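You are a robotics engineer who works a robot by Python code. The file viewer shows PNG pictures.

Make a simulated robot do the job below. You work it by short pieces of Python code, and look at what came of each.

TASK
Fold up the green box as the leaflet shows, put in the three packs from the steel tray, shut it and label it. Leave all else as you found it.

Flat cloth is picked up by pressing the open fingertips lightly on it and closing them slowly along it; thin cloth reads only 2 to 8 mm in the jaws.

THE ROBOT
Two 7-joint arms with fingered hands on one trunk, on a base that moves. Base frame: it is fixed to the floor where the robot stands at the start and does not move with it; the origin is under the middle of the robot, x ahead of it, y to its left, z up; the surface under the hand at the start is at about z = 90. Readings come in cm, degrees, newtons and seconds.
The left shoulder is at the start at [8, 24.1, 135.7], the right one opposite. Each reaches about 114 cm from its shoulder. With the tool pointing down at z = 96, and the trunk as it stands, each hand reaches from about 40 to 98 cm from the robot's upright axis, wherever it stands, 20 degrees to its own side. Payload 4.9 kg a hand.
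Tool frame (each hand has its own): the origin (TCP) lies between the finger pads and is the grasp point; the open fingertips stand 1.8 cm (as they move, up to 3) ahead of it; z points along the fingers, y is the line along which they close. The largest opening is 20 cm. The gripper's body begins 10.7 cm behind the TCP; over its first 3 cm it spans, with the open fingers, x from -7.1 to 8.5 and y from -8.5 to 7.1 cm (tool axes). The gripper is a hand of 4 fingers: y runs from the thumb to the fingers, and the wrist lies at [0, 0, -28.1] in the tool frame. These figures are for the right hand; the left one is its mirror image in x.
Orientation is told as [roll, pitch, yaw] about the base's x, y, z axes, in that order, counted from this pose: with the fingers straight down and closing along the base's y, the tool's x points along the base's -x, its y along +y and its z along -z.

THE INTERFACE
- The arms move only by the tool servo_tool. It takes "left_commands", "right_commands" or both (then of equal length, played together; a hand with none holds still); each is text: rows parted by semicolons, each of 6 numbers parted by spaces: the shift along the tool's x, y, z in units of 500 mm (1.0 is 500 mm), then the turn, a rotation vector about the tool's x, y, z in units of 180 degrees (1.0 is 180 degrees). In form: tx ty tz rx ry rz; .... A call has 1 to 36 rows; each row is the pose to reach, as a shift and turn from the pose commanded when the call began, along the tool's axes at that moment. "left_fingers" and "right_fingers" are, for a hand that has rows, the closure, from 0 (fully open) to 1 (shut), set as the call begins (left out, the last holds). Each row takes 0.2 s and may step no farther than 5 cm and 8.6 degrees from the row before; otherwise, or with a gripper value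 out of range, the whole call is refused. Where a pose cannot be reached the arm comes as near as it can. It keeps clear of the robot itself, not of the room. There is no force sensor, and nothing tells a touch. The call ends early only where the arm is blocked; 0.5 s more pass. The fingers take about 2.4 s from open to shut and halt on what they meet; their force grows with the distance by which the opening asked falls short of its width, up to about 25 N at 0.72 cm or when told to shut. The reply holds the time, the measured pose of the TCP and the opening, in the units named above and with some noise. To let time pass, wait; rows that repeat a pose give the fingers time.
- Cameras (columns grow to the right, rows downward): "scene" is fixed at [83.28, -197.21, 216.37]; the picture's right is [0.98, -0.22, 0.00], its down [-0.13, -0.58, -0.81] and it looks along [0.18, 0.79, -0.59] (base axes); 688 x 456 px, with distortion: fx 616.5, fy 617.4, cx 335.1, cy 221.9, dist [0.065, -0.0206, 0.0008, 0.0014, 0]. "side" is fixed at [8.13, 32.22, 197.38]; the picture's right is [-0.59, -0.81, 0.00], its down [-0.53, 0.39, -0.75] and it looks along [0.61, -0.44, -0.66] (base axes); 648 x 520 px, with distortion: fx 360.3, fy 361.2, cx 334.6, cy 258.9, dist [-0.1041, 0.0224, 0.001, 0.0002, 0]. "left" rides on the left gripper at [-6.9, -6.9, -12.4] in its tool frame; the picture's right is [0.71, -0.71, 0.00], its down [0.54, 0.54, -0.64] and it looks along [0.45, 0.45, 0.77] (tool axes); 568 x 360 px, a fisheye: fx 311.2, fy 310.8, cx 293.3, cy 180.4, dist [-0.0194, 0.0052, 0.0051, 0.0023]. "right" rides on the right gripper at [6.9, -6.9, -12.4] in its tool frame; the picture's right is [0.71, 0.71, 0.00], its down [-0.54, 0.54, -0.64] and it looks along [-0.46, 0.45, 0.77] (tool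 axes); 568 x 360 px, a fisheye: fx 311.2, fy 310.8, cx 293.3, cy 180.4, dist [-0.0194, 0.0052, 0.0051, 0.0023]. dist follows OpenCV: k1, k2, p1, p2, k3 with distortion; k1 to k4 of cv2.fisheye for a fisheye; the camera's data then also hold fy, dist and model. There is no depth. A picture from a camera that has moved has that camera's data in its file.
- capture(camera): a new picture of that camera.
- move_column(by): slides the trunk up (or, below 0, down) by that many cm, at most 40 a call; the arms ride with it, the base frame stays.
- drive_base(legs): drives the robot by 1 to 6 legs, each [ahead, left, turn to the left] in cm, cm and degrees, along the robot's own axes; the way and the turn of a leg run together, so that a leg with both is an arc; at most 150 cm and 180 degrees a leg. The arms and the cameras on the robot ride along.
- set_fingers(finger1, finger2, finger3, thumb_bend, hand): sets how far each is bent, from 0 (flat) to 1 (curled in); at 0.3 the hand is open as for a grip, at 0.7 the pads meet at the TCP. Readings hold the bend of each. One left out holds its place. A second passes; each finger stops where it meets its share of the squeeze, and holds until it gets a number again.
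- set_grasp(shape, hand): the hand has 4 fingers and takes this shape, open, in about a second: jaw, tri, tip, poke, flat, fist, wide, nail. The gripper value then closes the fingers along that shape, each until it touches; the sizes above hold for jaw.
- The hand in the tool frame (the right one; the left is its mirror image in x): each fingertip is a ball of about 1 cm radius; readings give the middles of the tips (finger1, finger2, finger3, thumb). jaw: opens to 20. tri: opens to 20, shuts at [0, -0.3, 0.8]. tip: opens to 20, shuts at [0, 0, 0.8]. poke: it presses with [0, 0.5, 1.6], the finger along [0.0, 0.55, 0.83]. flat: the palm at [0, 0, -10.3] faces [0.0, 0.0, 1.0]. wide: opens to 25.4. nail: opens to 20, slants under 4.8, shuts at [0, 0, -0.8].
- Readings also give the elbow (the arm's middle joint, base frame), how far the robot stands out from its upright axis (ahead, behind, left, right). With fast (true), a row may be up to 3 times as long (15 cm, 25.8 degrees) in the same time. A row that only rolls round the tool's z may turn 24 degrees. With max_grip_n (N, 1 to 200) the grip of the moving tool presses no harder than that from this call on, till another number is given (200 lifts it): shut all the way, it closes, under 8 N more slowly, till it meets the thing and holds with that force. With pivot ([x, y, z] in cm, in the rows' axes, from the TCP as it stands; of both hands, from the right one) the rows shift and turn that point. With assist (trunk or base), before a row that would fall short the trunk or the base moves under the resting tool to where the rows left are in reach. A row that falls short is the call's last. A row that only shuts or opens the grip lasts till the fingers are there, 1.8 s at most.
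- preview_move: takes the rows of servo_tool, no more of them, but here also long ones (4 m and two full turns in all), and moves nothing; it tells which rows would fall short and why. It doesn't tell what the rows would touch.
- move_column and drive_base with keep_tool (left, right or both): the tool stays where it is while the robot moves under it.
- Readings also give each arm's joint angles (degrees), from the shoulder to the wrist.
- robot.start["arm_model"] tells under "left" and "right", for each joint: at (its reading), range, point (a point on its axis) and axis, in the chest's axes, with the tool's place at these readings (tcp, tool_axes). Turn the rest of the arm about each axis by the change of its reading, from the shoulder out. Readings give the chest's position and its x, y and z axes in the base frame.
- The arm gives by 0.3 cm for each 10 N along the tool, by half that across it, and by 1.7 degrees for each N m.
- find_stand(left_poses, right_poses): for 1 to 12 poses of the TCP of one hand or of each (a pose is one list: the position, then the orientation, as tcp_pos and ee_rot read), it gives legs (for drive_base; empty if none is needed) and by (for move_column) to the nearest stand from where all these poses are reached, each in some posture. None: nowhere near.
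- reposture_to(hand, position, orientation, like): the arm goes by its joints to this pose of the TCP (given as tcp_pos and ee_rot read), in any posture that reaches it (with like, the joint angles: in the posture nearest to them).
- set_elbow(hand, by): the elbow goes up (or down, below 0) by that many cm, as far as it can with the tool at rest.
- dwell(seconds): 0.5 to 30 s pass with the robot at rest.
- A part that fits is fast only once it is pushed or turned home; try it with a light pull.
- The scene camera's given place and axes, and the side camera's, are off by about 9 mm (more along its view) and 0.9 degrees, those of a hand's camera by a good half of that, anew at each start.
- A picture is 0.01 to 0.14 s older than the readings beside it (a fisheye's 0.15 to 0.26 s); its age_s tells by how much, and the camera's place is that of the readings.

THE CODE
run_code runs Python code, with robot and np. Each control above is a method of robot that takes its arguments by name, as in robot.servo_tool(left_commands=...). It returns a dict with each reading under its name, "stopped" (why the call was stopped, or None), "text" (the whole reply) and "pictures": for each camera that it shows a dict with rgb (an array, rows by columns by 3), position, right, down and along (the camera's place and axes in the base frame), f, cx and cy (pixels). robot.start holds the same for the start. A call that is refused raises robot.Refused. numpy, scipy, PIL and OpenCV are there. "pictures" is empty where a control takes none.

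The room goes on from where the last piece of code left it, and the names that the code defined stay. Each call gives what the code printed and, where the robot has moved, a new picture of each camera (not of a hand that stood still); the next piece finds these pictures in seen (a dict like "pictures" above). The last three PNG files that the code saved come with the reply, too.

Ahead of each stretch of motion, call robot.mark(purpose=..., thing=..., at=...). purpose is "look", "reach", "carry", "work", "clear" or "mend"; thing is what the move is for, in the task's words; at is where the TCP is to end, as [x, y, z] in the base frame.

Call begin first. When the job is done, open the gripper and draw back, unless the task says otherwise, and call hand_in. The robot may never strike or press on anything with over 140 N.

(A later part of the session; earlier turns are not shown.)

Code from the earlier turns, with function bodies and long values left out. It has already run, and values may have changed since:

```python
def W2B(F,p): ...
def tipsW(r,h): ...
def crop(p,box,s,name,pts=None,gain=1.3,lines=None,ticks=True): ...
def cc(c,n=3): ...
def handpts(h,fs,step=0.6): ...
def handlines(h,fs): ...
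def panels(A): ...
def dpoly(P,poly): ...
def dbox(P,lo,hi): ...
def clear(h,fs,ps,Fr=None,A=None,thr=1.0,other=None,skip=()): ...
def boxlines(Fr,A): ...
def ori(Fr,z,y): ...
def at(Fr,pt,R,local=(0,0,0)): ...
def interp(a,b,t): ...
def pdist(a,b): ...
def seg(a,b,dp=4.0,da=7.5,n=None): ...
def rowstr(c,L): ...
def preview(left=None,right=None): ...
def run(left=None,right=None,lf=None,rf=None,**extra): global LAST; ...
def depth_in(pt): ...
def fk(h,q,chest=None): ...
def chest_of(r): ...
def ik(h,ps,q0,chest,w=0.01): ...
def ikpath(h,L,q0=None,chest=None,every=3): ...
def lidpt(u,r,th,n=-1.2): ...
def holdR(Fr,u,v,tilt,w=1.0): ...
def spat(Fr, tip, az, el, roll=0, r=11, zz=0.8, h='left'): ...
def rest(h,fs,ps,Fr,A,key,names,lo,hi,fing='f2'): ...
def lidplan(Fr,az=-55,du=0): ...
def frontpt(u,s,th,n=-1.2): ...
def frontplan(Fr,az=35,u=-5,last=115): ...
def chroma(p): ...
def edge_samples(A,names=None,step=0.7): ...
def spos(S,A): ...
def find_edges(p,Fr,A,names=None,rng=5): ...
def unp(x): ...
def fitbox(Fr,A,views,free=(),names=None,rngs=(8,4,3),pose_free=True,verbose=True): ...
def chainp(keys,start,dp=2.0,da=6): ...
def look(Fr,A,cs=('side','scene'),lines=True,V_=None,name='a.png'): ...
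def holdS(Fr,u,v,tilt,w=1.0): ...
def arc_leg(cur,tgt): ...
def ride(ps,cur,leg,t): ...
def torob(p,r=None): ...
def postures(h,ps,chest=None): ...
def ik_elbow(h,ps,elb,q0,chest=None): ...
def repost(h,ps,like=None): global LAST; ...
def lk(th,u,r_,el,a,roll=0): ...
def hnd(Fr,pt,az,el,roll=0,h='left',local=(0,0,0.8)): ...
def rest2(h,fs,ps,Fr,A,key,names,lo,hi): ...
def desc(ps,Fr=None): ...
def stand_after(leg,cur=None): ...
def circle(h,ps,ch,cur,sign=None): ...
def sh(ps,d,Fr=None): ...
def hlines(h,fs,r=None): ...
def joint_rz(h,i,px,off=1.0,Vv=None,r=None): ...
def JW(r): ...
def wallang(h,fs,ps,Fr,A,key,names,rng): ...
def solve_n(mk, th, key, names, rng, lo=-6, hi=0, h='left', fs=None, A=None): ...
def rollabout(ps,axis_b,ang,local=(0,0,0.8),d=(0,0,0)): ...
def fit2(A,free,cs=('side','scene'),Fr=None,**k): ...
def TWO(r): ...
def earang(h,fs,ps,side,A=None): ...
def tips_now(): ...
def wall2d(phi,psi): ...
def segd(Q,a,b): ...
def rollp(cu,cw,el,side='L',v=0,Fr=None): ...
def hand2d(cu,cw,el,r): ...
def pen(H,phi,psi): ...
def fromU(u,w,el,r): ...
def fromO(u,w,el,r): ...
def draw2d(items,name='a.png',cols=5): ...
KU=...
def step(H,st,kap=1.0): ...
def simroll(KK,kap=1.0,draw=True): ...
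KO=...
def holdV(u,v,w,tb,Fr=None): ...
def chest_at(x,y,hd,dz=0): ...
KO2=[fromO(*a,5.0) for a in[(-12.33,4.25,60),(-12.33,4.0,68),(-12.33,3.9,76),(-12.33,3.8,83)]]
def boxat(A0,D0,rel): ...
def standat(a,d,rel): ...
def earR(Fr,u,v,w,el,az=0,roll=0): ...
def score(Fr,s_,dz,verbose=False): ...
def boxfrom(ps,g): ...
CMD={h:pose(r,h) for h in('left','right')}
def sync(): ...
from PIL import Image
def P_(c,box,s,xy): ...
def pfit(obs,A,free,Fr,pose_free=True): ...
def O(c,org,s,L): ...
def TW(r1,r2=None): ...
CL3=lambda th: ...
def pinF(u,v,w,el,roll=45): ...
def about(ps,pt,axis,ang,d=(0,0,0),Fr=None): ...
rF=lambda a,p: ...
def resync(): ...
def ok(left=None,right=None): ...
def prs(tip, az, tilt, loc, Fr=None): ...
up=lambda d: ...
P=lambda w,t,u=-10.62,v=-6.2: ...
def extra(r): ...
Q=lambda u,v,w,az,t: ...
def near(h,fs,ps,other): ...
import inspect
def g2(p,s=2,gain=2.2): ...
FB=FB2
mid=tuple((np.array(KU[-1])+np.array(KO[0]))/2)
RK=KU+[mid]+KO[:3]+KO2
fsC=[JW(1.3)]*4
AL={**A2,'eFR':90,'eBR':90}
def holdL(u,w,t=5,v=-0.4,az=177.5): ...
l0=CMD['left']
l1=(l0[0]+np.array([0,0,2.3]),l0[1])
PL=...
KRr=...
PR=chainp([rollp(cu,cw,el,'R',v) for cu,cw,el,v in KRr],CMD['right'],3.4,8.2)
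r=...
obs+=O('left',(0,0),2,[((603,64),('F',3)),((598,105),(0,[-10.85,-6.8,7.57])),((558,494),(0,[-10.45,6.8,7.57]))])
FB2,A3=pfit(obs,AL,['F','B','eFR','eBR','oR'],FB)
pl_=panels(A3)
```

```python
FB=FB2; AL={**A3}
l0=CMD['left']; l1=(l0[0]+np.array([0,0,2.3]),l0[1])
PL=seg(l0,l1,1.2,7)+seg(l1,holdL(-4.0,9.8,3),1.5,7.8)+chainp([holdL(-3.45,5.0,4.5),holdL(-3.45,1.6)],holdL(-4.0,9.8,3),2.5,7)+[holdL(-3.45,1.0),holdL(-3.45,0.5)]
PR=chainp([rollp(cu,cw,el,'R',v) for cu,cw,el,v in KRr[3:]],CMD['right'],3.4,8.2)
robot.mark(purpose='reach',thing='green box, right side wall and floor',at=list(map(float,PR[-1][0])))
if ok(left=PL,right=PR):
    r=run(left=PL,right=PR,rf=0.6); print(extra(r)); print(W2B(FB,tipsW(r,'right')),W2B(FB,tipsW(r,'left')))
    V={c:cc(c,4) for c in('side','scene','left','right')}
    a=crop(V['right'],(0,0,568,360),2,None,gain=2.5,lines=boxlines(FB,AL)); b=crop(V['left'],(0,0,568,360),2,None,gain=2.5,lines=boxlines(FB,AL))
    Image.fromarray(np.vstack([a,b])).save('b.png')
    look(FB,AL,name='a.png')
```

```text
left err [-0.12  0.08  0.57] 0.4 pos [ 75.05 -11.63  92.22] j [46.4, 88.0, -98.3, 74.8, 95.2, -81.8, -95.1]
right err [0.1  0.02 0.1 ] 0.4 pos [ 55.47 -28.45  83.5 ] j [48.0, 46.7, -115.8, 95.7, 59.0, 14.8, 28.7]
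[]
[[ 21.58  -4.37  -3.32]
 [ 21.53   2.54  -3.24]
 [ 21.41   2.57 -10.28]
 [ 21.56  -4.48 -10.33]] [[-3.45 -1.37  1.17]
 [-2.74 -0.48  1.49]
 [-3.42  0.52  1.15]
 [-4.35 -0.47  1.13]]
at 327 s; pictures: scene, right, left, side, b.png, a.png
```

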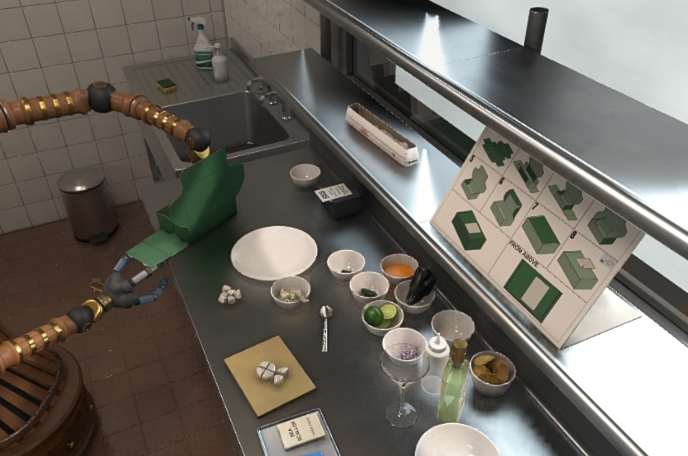

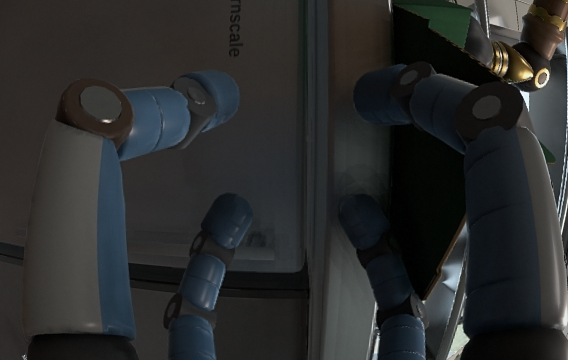

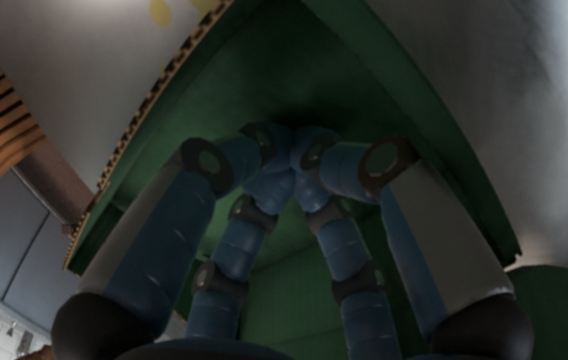

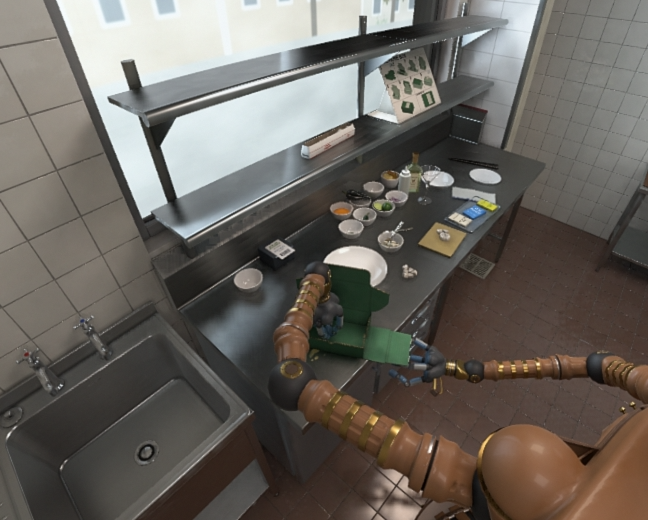

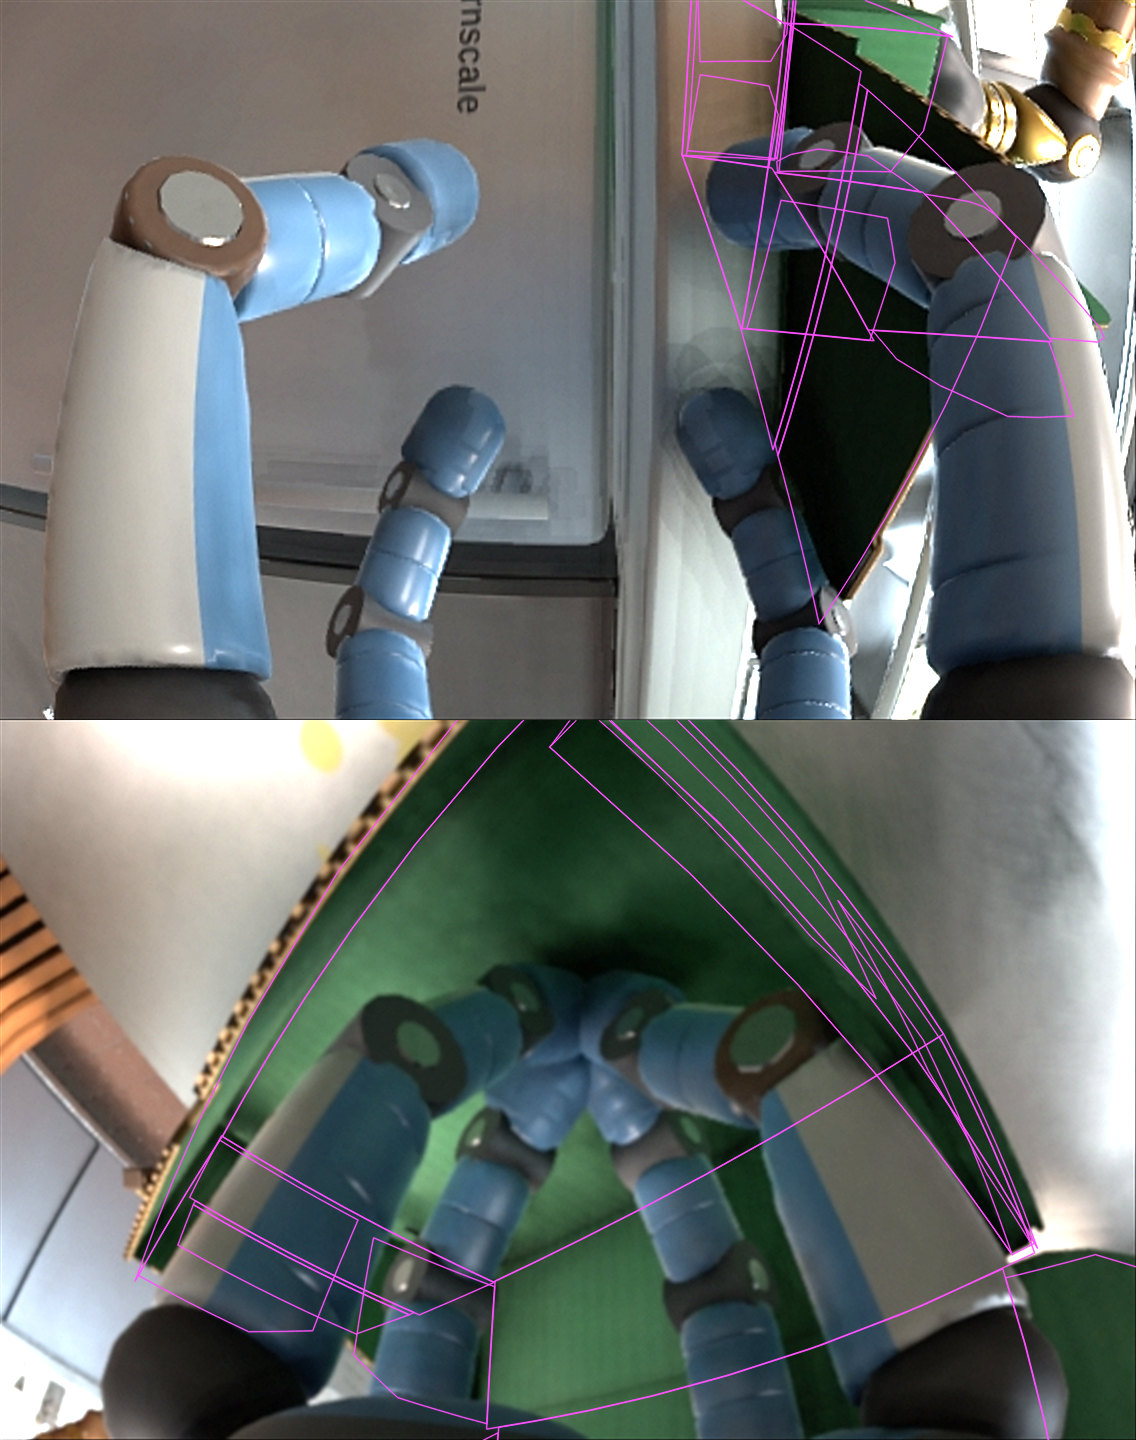

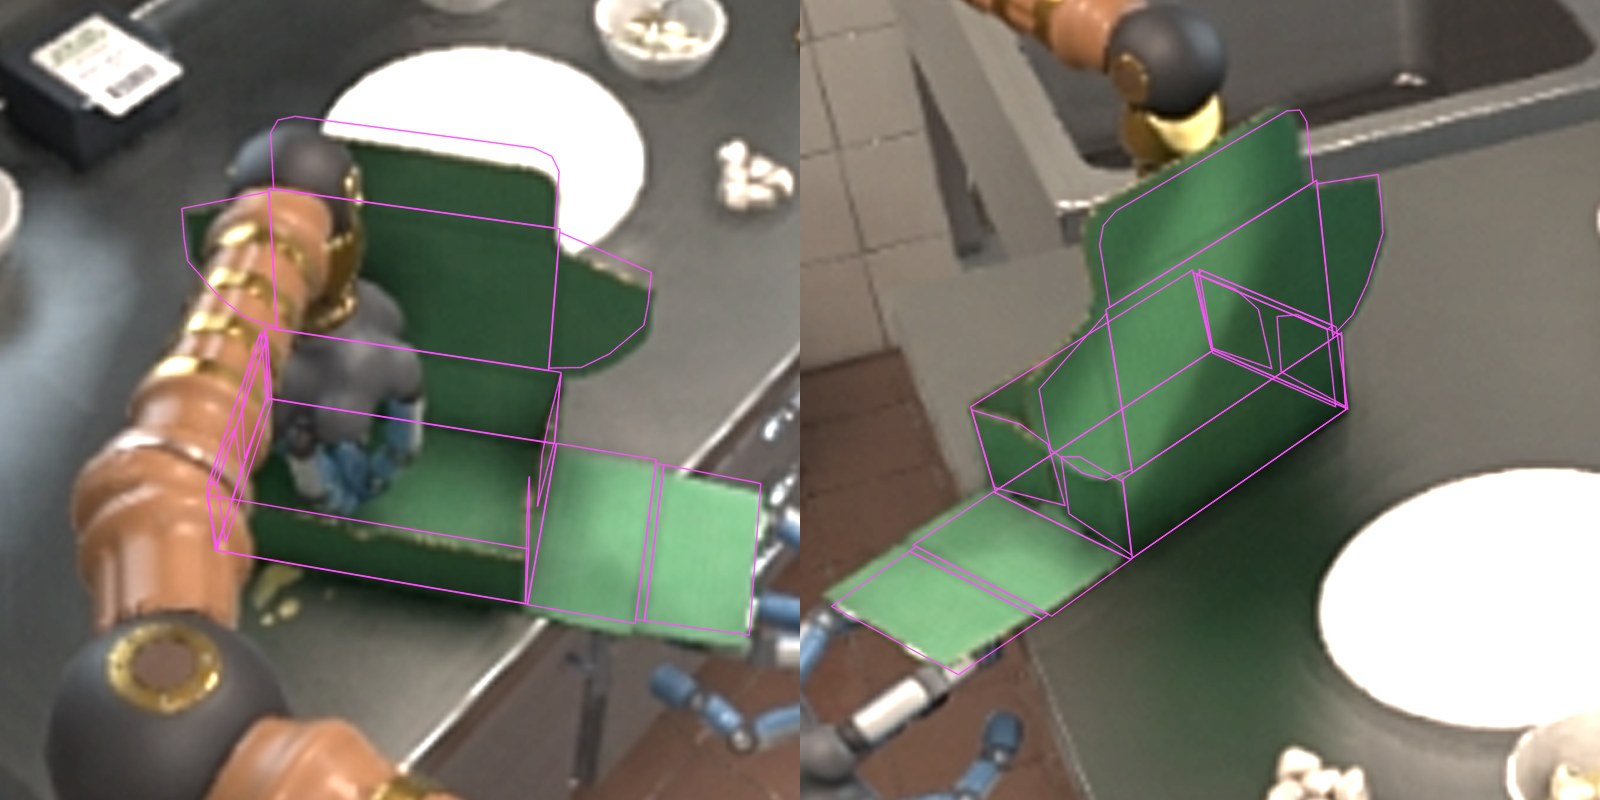

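```python
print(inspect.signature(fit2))
F_,A_=fit2({**AL,'lid':8},('lid',),rngs=(5,3,2))
look(F_,A_,name='a.png')
b=crop(V['left'],(0,0,568,360),2,'b.png',gain=2.5,lines=boxlines(F_,A_))
```

```text
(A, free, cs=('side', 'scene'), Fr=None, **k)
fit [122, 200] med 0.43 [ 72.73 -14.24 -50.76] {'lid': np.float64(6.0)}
at 327 s; pictures: a.png, b.png
```

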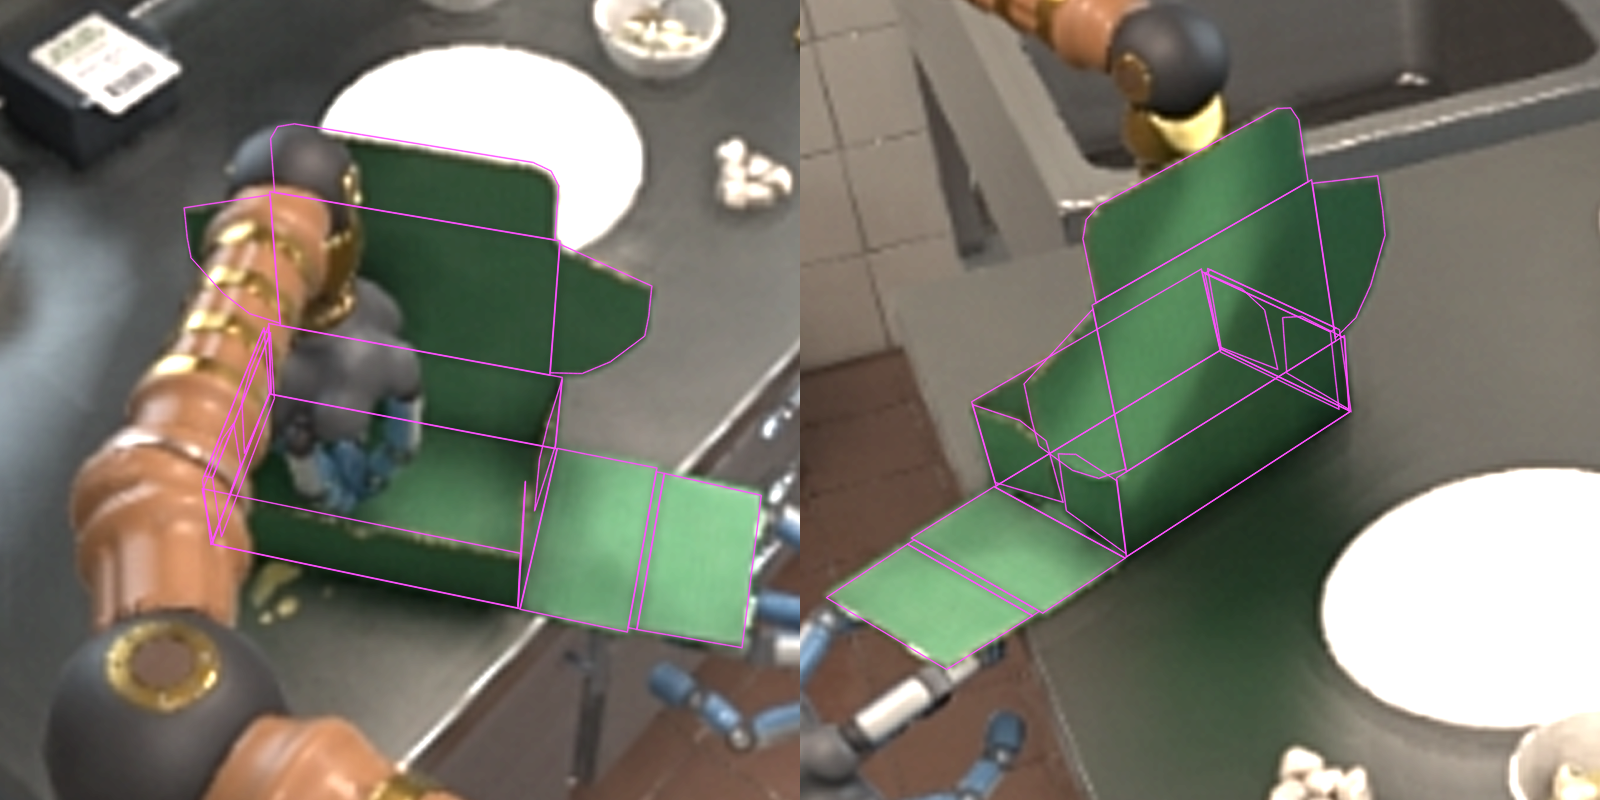

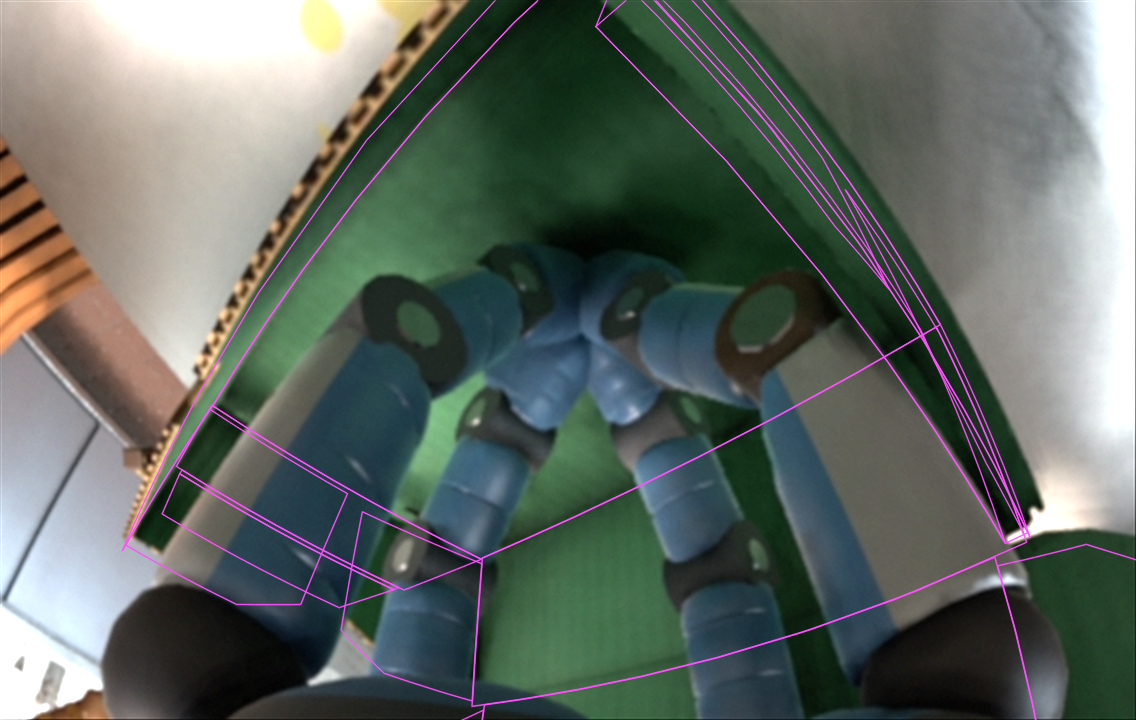

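```python
FB=F_; AL=A_
rows=[rollp(*k[:3],'R',v) for k,v in zip(KU[1:9],[-0.4,-0.6,-0.8,-0.9,-1,-1,-1,-1])]
print(W2B(FB,CMD['right'][0]))
robot.mark(purpose='work',thing='green box, raise right side wall',at=list(map(float,rows[-1][0])))
if ok(right=rows):
    r=run(right=rows); print(extra(r)); print(W2B(FB,tipsW(r,'right')),W2B(FB,tipsW(r,'left')))
    V={c:cc(c,4) for c in('side','scene','left','right')}
    F_,A_=fit2({**AL,'oR':65,'iR':5},('lid','oR','iR'),rngs=(6,4,3,2))
    a=crop(V['right'],(0,0,568,360),2,None,gain=2.5,lines=boxlines(F_,A_)); b=crop(V['left'],(0,0,568,360),2,None,gain=2.5,lines=boxlines(F_,A_))
    Image.fromarray(np.vstack([a,b])).save('b.png')
    look(F_,A_,name='a.png')
```

```text
[22.45  0.04 -6.9 ]
right err [ 0.03  0.02 -0.03] 0.5 pos [ 57.76 -25.18  96.3 ] j [30.1, 35.9, -72.5, 115.3, 36.6, -62.2, 48.5]
[]
[[16.06 -4.55  8.55]
 [15.97  2.49  8.61]
 [19.57  2.52  2.55]
 [19.75 -4.52  2.6 ]] [[-3.36 -1.38  1.16]
 [-2.43 -0.43  1.32]
 [-3.41  0.51  1.15]
 [-4.3  -0.52  1.13]]
fit [139, 147] med 0.52 [ 72.79 -14.22 -50.62] {'lid': np.float64(6.2), 'oR': np.float64(65.4), 'iR': np.float64(11.2)}
at 330 s; pictures: scene, right, side, b.png, a.png
```

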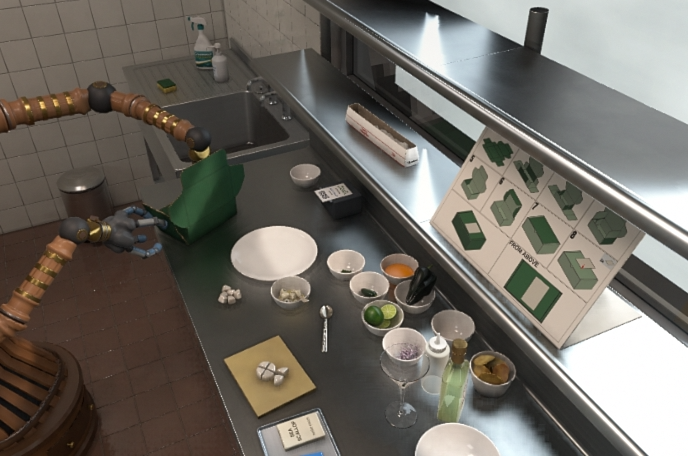

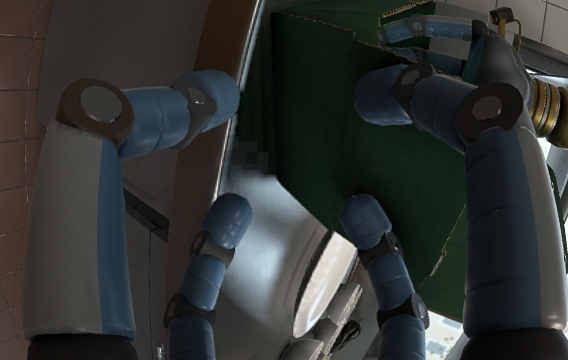

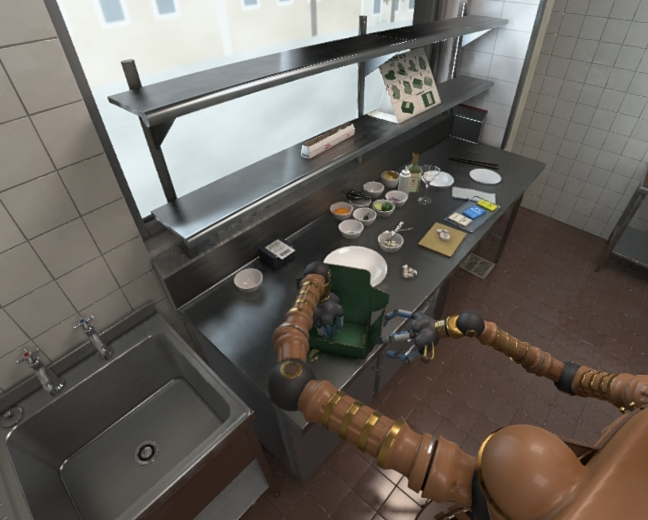

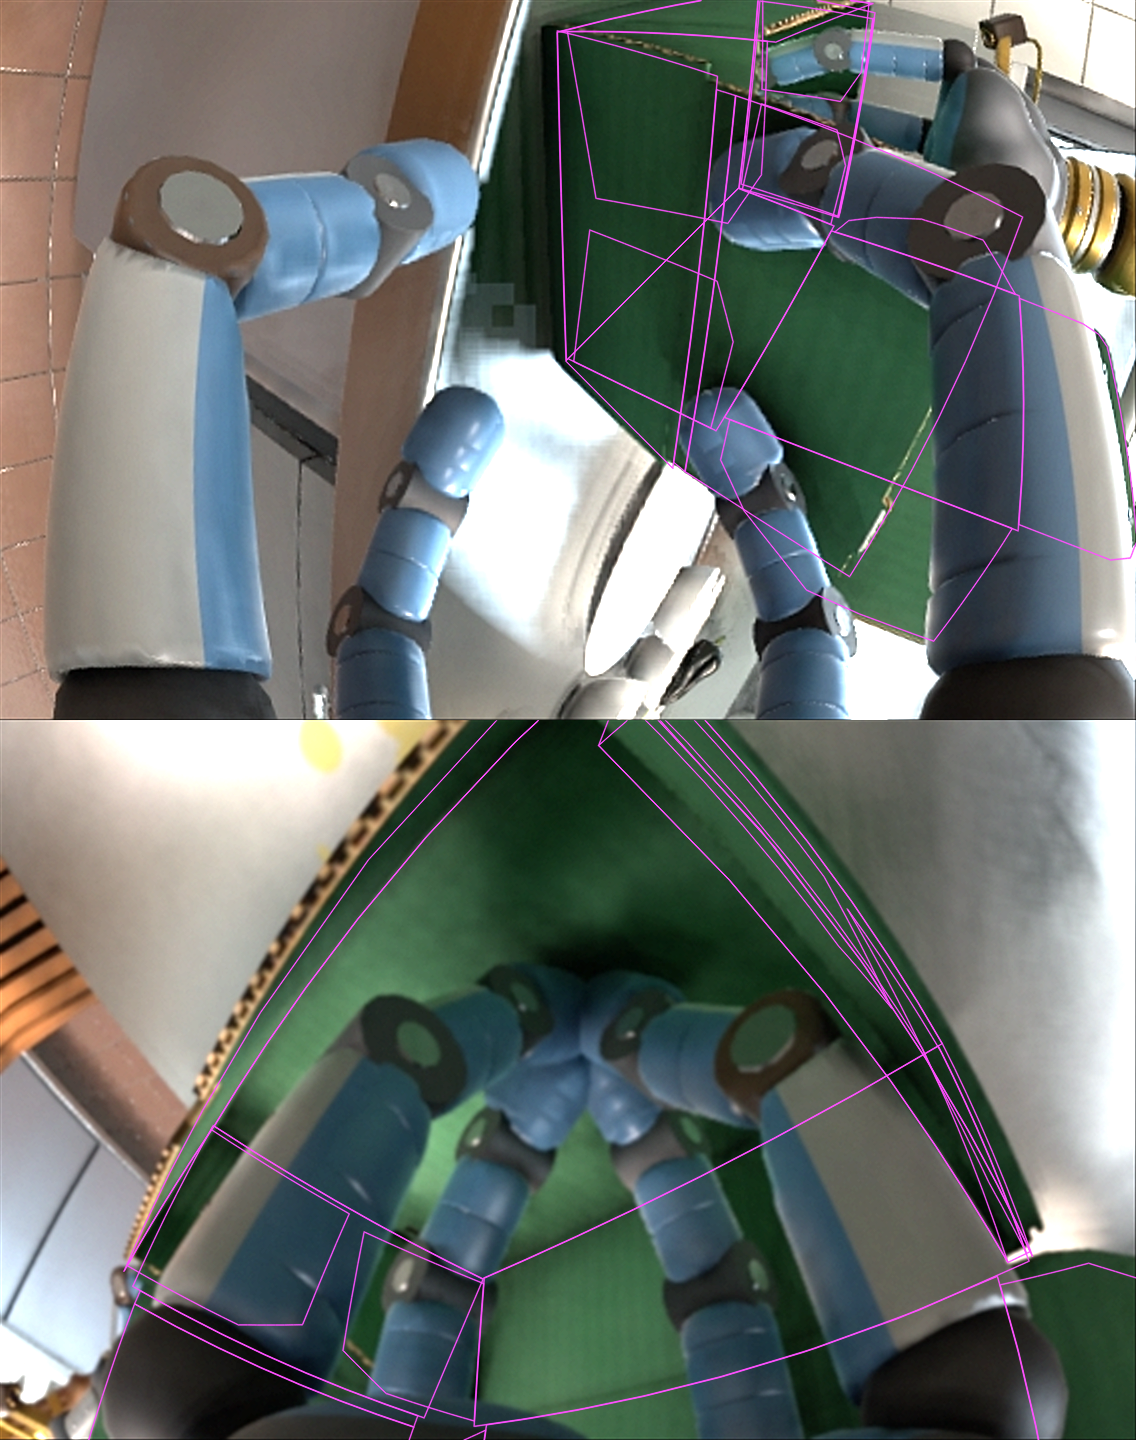

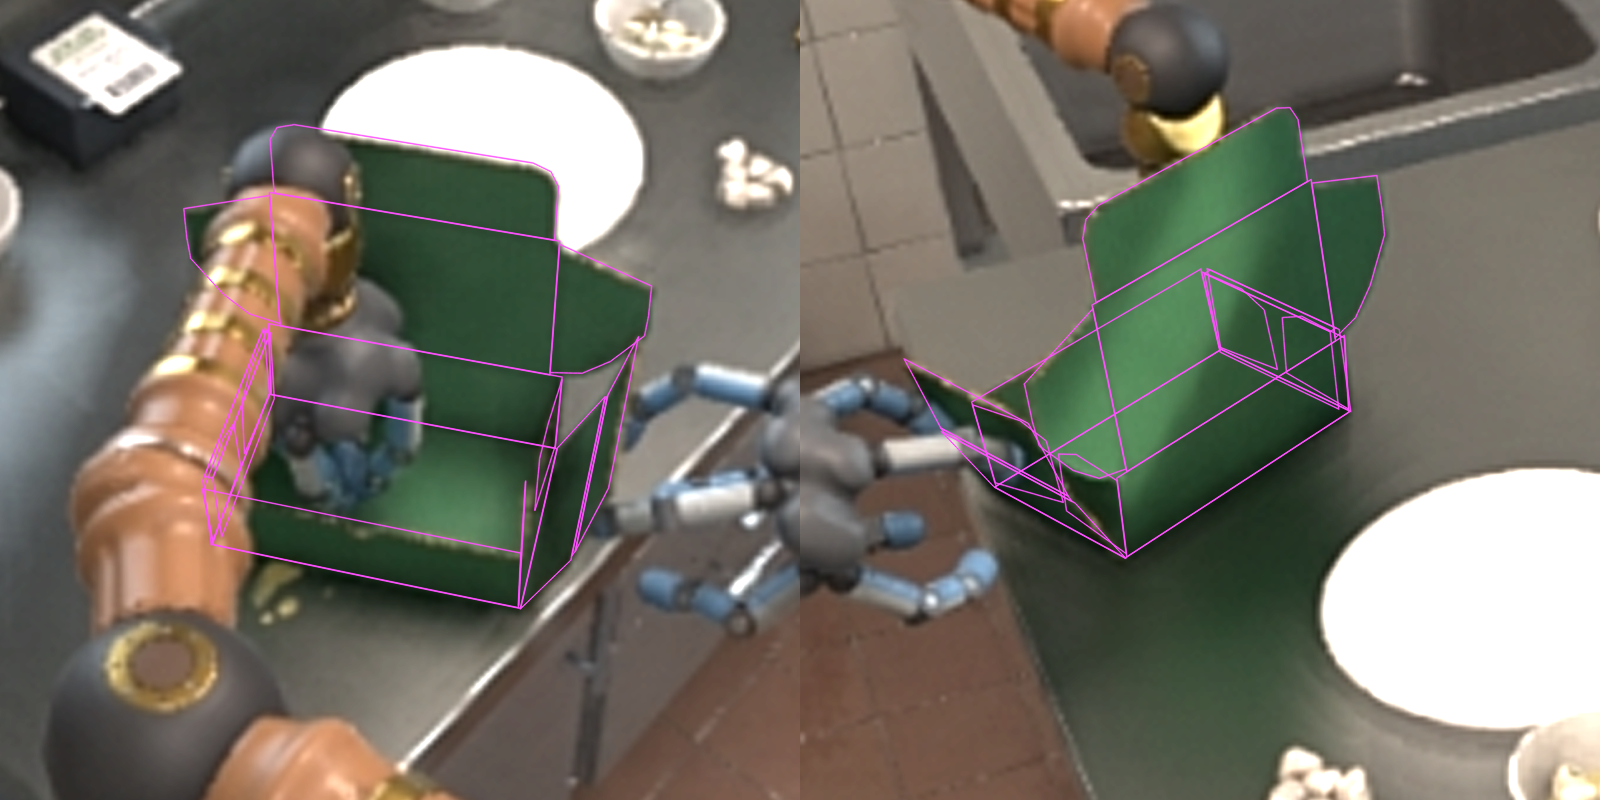

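```python
FB=F_; AL={**A_}
rows=[rollp(*k[:3],'R',-1.0) for k in KU[9:]+[mid]+KO[:2]]
robot.mark(purpose='work',thing='green box, roll right inner wall over',at=list(map(float,rollp(-10.8,1.2,90,'R',-1)[0])))
if ok(right=rows):
    r=run(right=rows); print(extra(r),r['right_fingertips']); print(W2B(FB,tipsW(r,'right')),W2B(FB,tipsW(r,'left')))
    V={c:cc(c,4) for c in('side','scene','left','right')}
    A_={**AL,'oR':89,'iR':78}
    F_,A_=fit2(A_,('lid','oR','iR'),rngs=(5,3,2))
    a=crop(V['right'],(0,0,568,360),2,None,gain=3); b=crop(V['right'],(0,0,568,360),2,None,gain=3,lines=boxlines(F_,A_))
    Image.fromarray(np.vstack([a,b])).save('b.png')
    look(F_,A_,name='a.png',lines=False)
```

```text
right err [-0.09  0.11  0.22] 0.3 pos [ 63.99 -19.96  98.62] j [11.8, 51.1, -64.7, 101.1, 41.6, -71.2, 57.3]
[] [[5.1, 0.05, 0.77], [0.07, 4.95, 0.82], [-5.03, -0.08, 0.8], [0.02, -4.99, 0.77]]
[[ 7.36 -4.71 10.41]
 [ 7.41  2.31 10.32]
 [12.38  2.36  5.17]
 [12.31 -4.68  5.24]] [[-3.32 -1.39  1.16]
 [-2.53 -0.43  1.47]
 [-3.37  0.5   1.15]
 [-4.25 -0.53  1.13]]
fit [133, 200] med 0.59 [ 72.85 -14.37 -50.48] {'lid': np.float64(6.6), 'oR': np.float64(86.2), 'iR': np.float64(91.7)}
at 332 s; pictures: scene, right, side, b.png, a.png
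```

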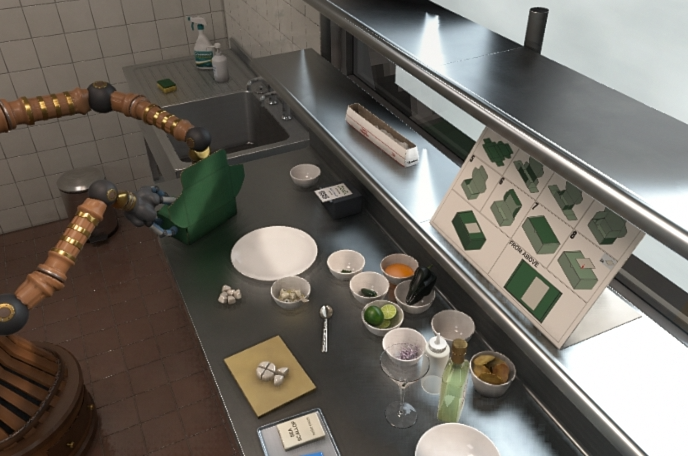

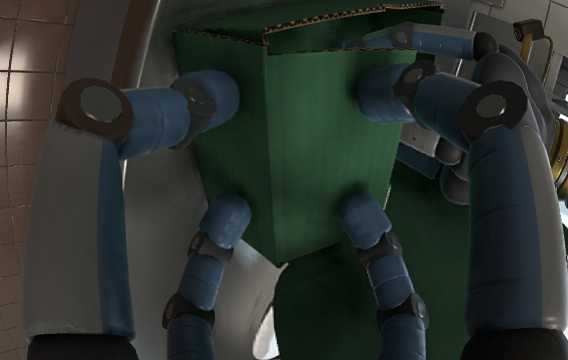

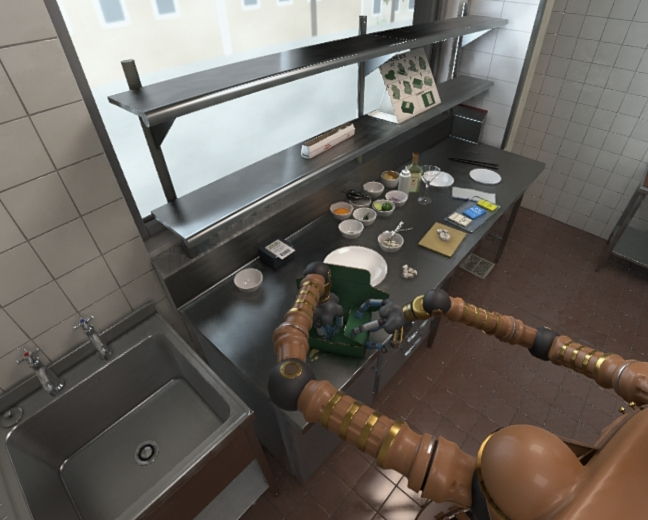

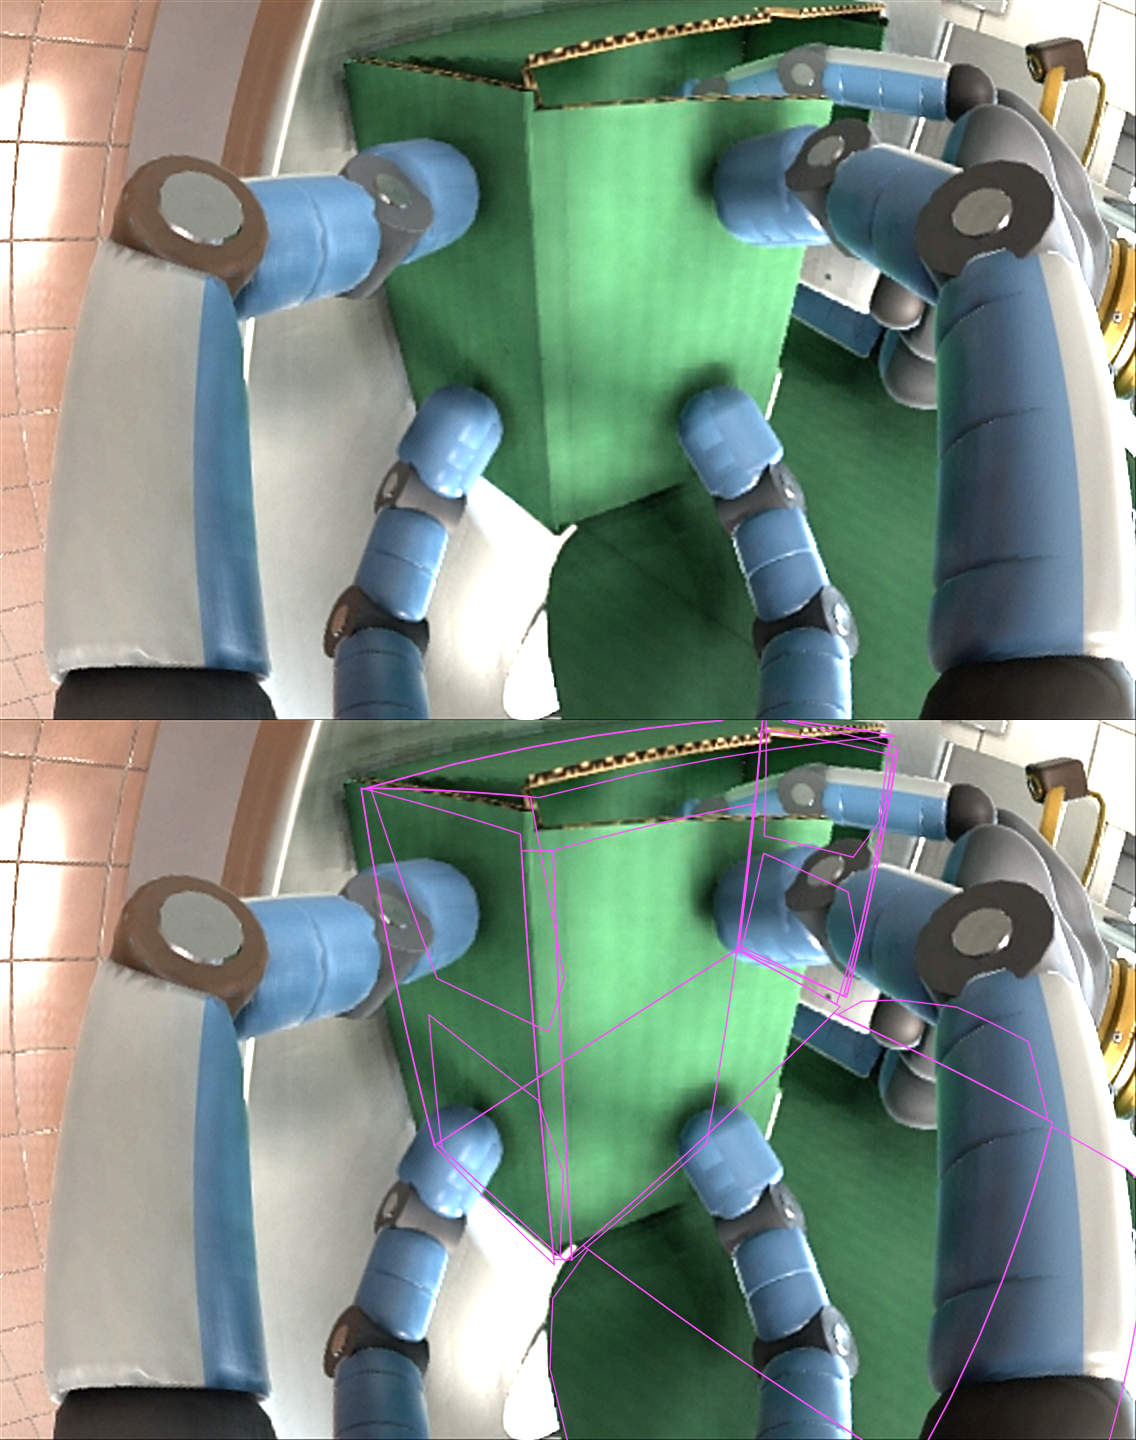

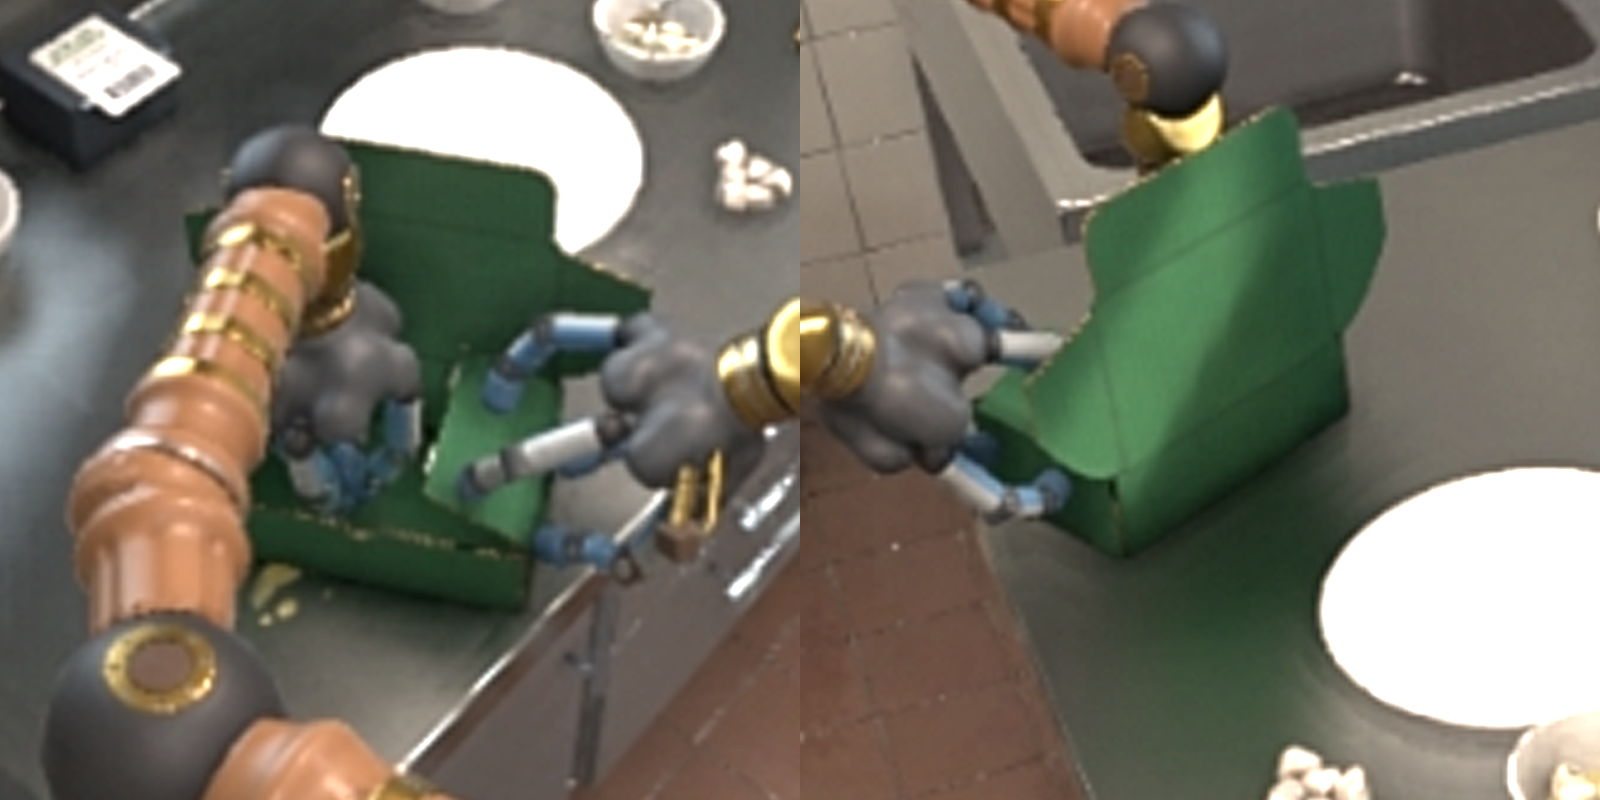

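```python
rows=[rollp(*k[:3],'R',-1.1) for k in [KO[2]]+KO2]
if ok(right=rows):
    r=run(right=rows); print(extra(r),r['right_fingertips']); print(W2B(FB,tipsW(r,'right')),W2B(FB,tipsW(r,'left')))
    V={c:cc(c,4) for c in('side','scene','left','right')}
    A_={**AL,'oR':90,'iR':130}
    a=crop(V['right'],(0,0,568,360),2,None,gain=3); b=crop(V['right'],(0,0,568,360),2,None,gain=3,lines=boxlines(FB,A_))
    Image.fromarray(np.vstack([a,b])).save('b.png')
    look(FB,A_,name='a.png',lines=False)
```

```text
right err [-0.01  0.08 -0.02] 0.1 pos [ 65.19 -18.94  95.3 ] j [-10.0, 70.9, -63.7, 64.3, 59.5, -96.4, 52.8]
[] [[4.91, -0.02, 0.75], [0.02, 5.03, 0.8], [-4.98, -0.01, 0.8], [0.02, -4.99, 0.77]]
[[ 5.35 -4.66  4.68]
 [ 5.22  2.37  4.64]
 [12.27  2.35  3.77]
 [12.27 -4.71  3.8 ]] [[-3.33 -1.38  1.16]
 [-2.42 -0.45  1.46]
 [-3.37  0.51  1.15]
 [-4.26 -0.52  1.13]]
at 334 s; pictures: scene, right, side, b.png, a.png
```

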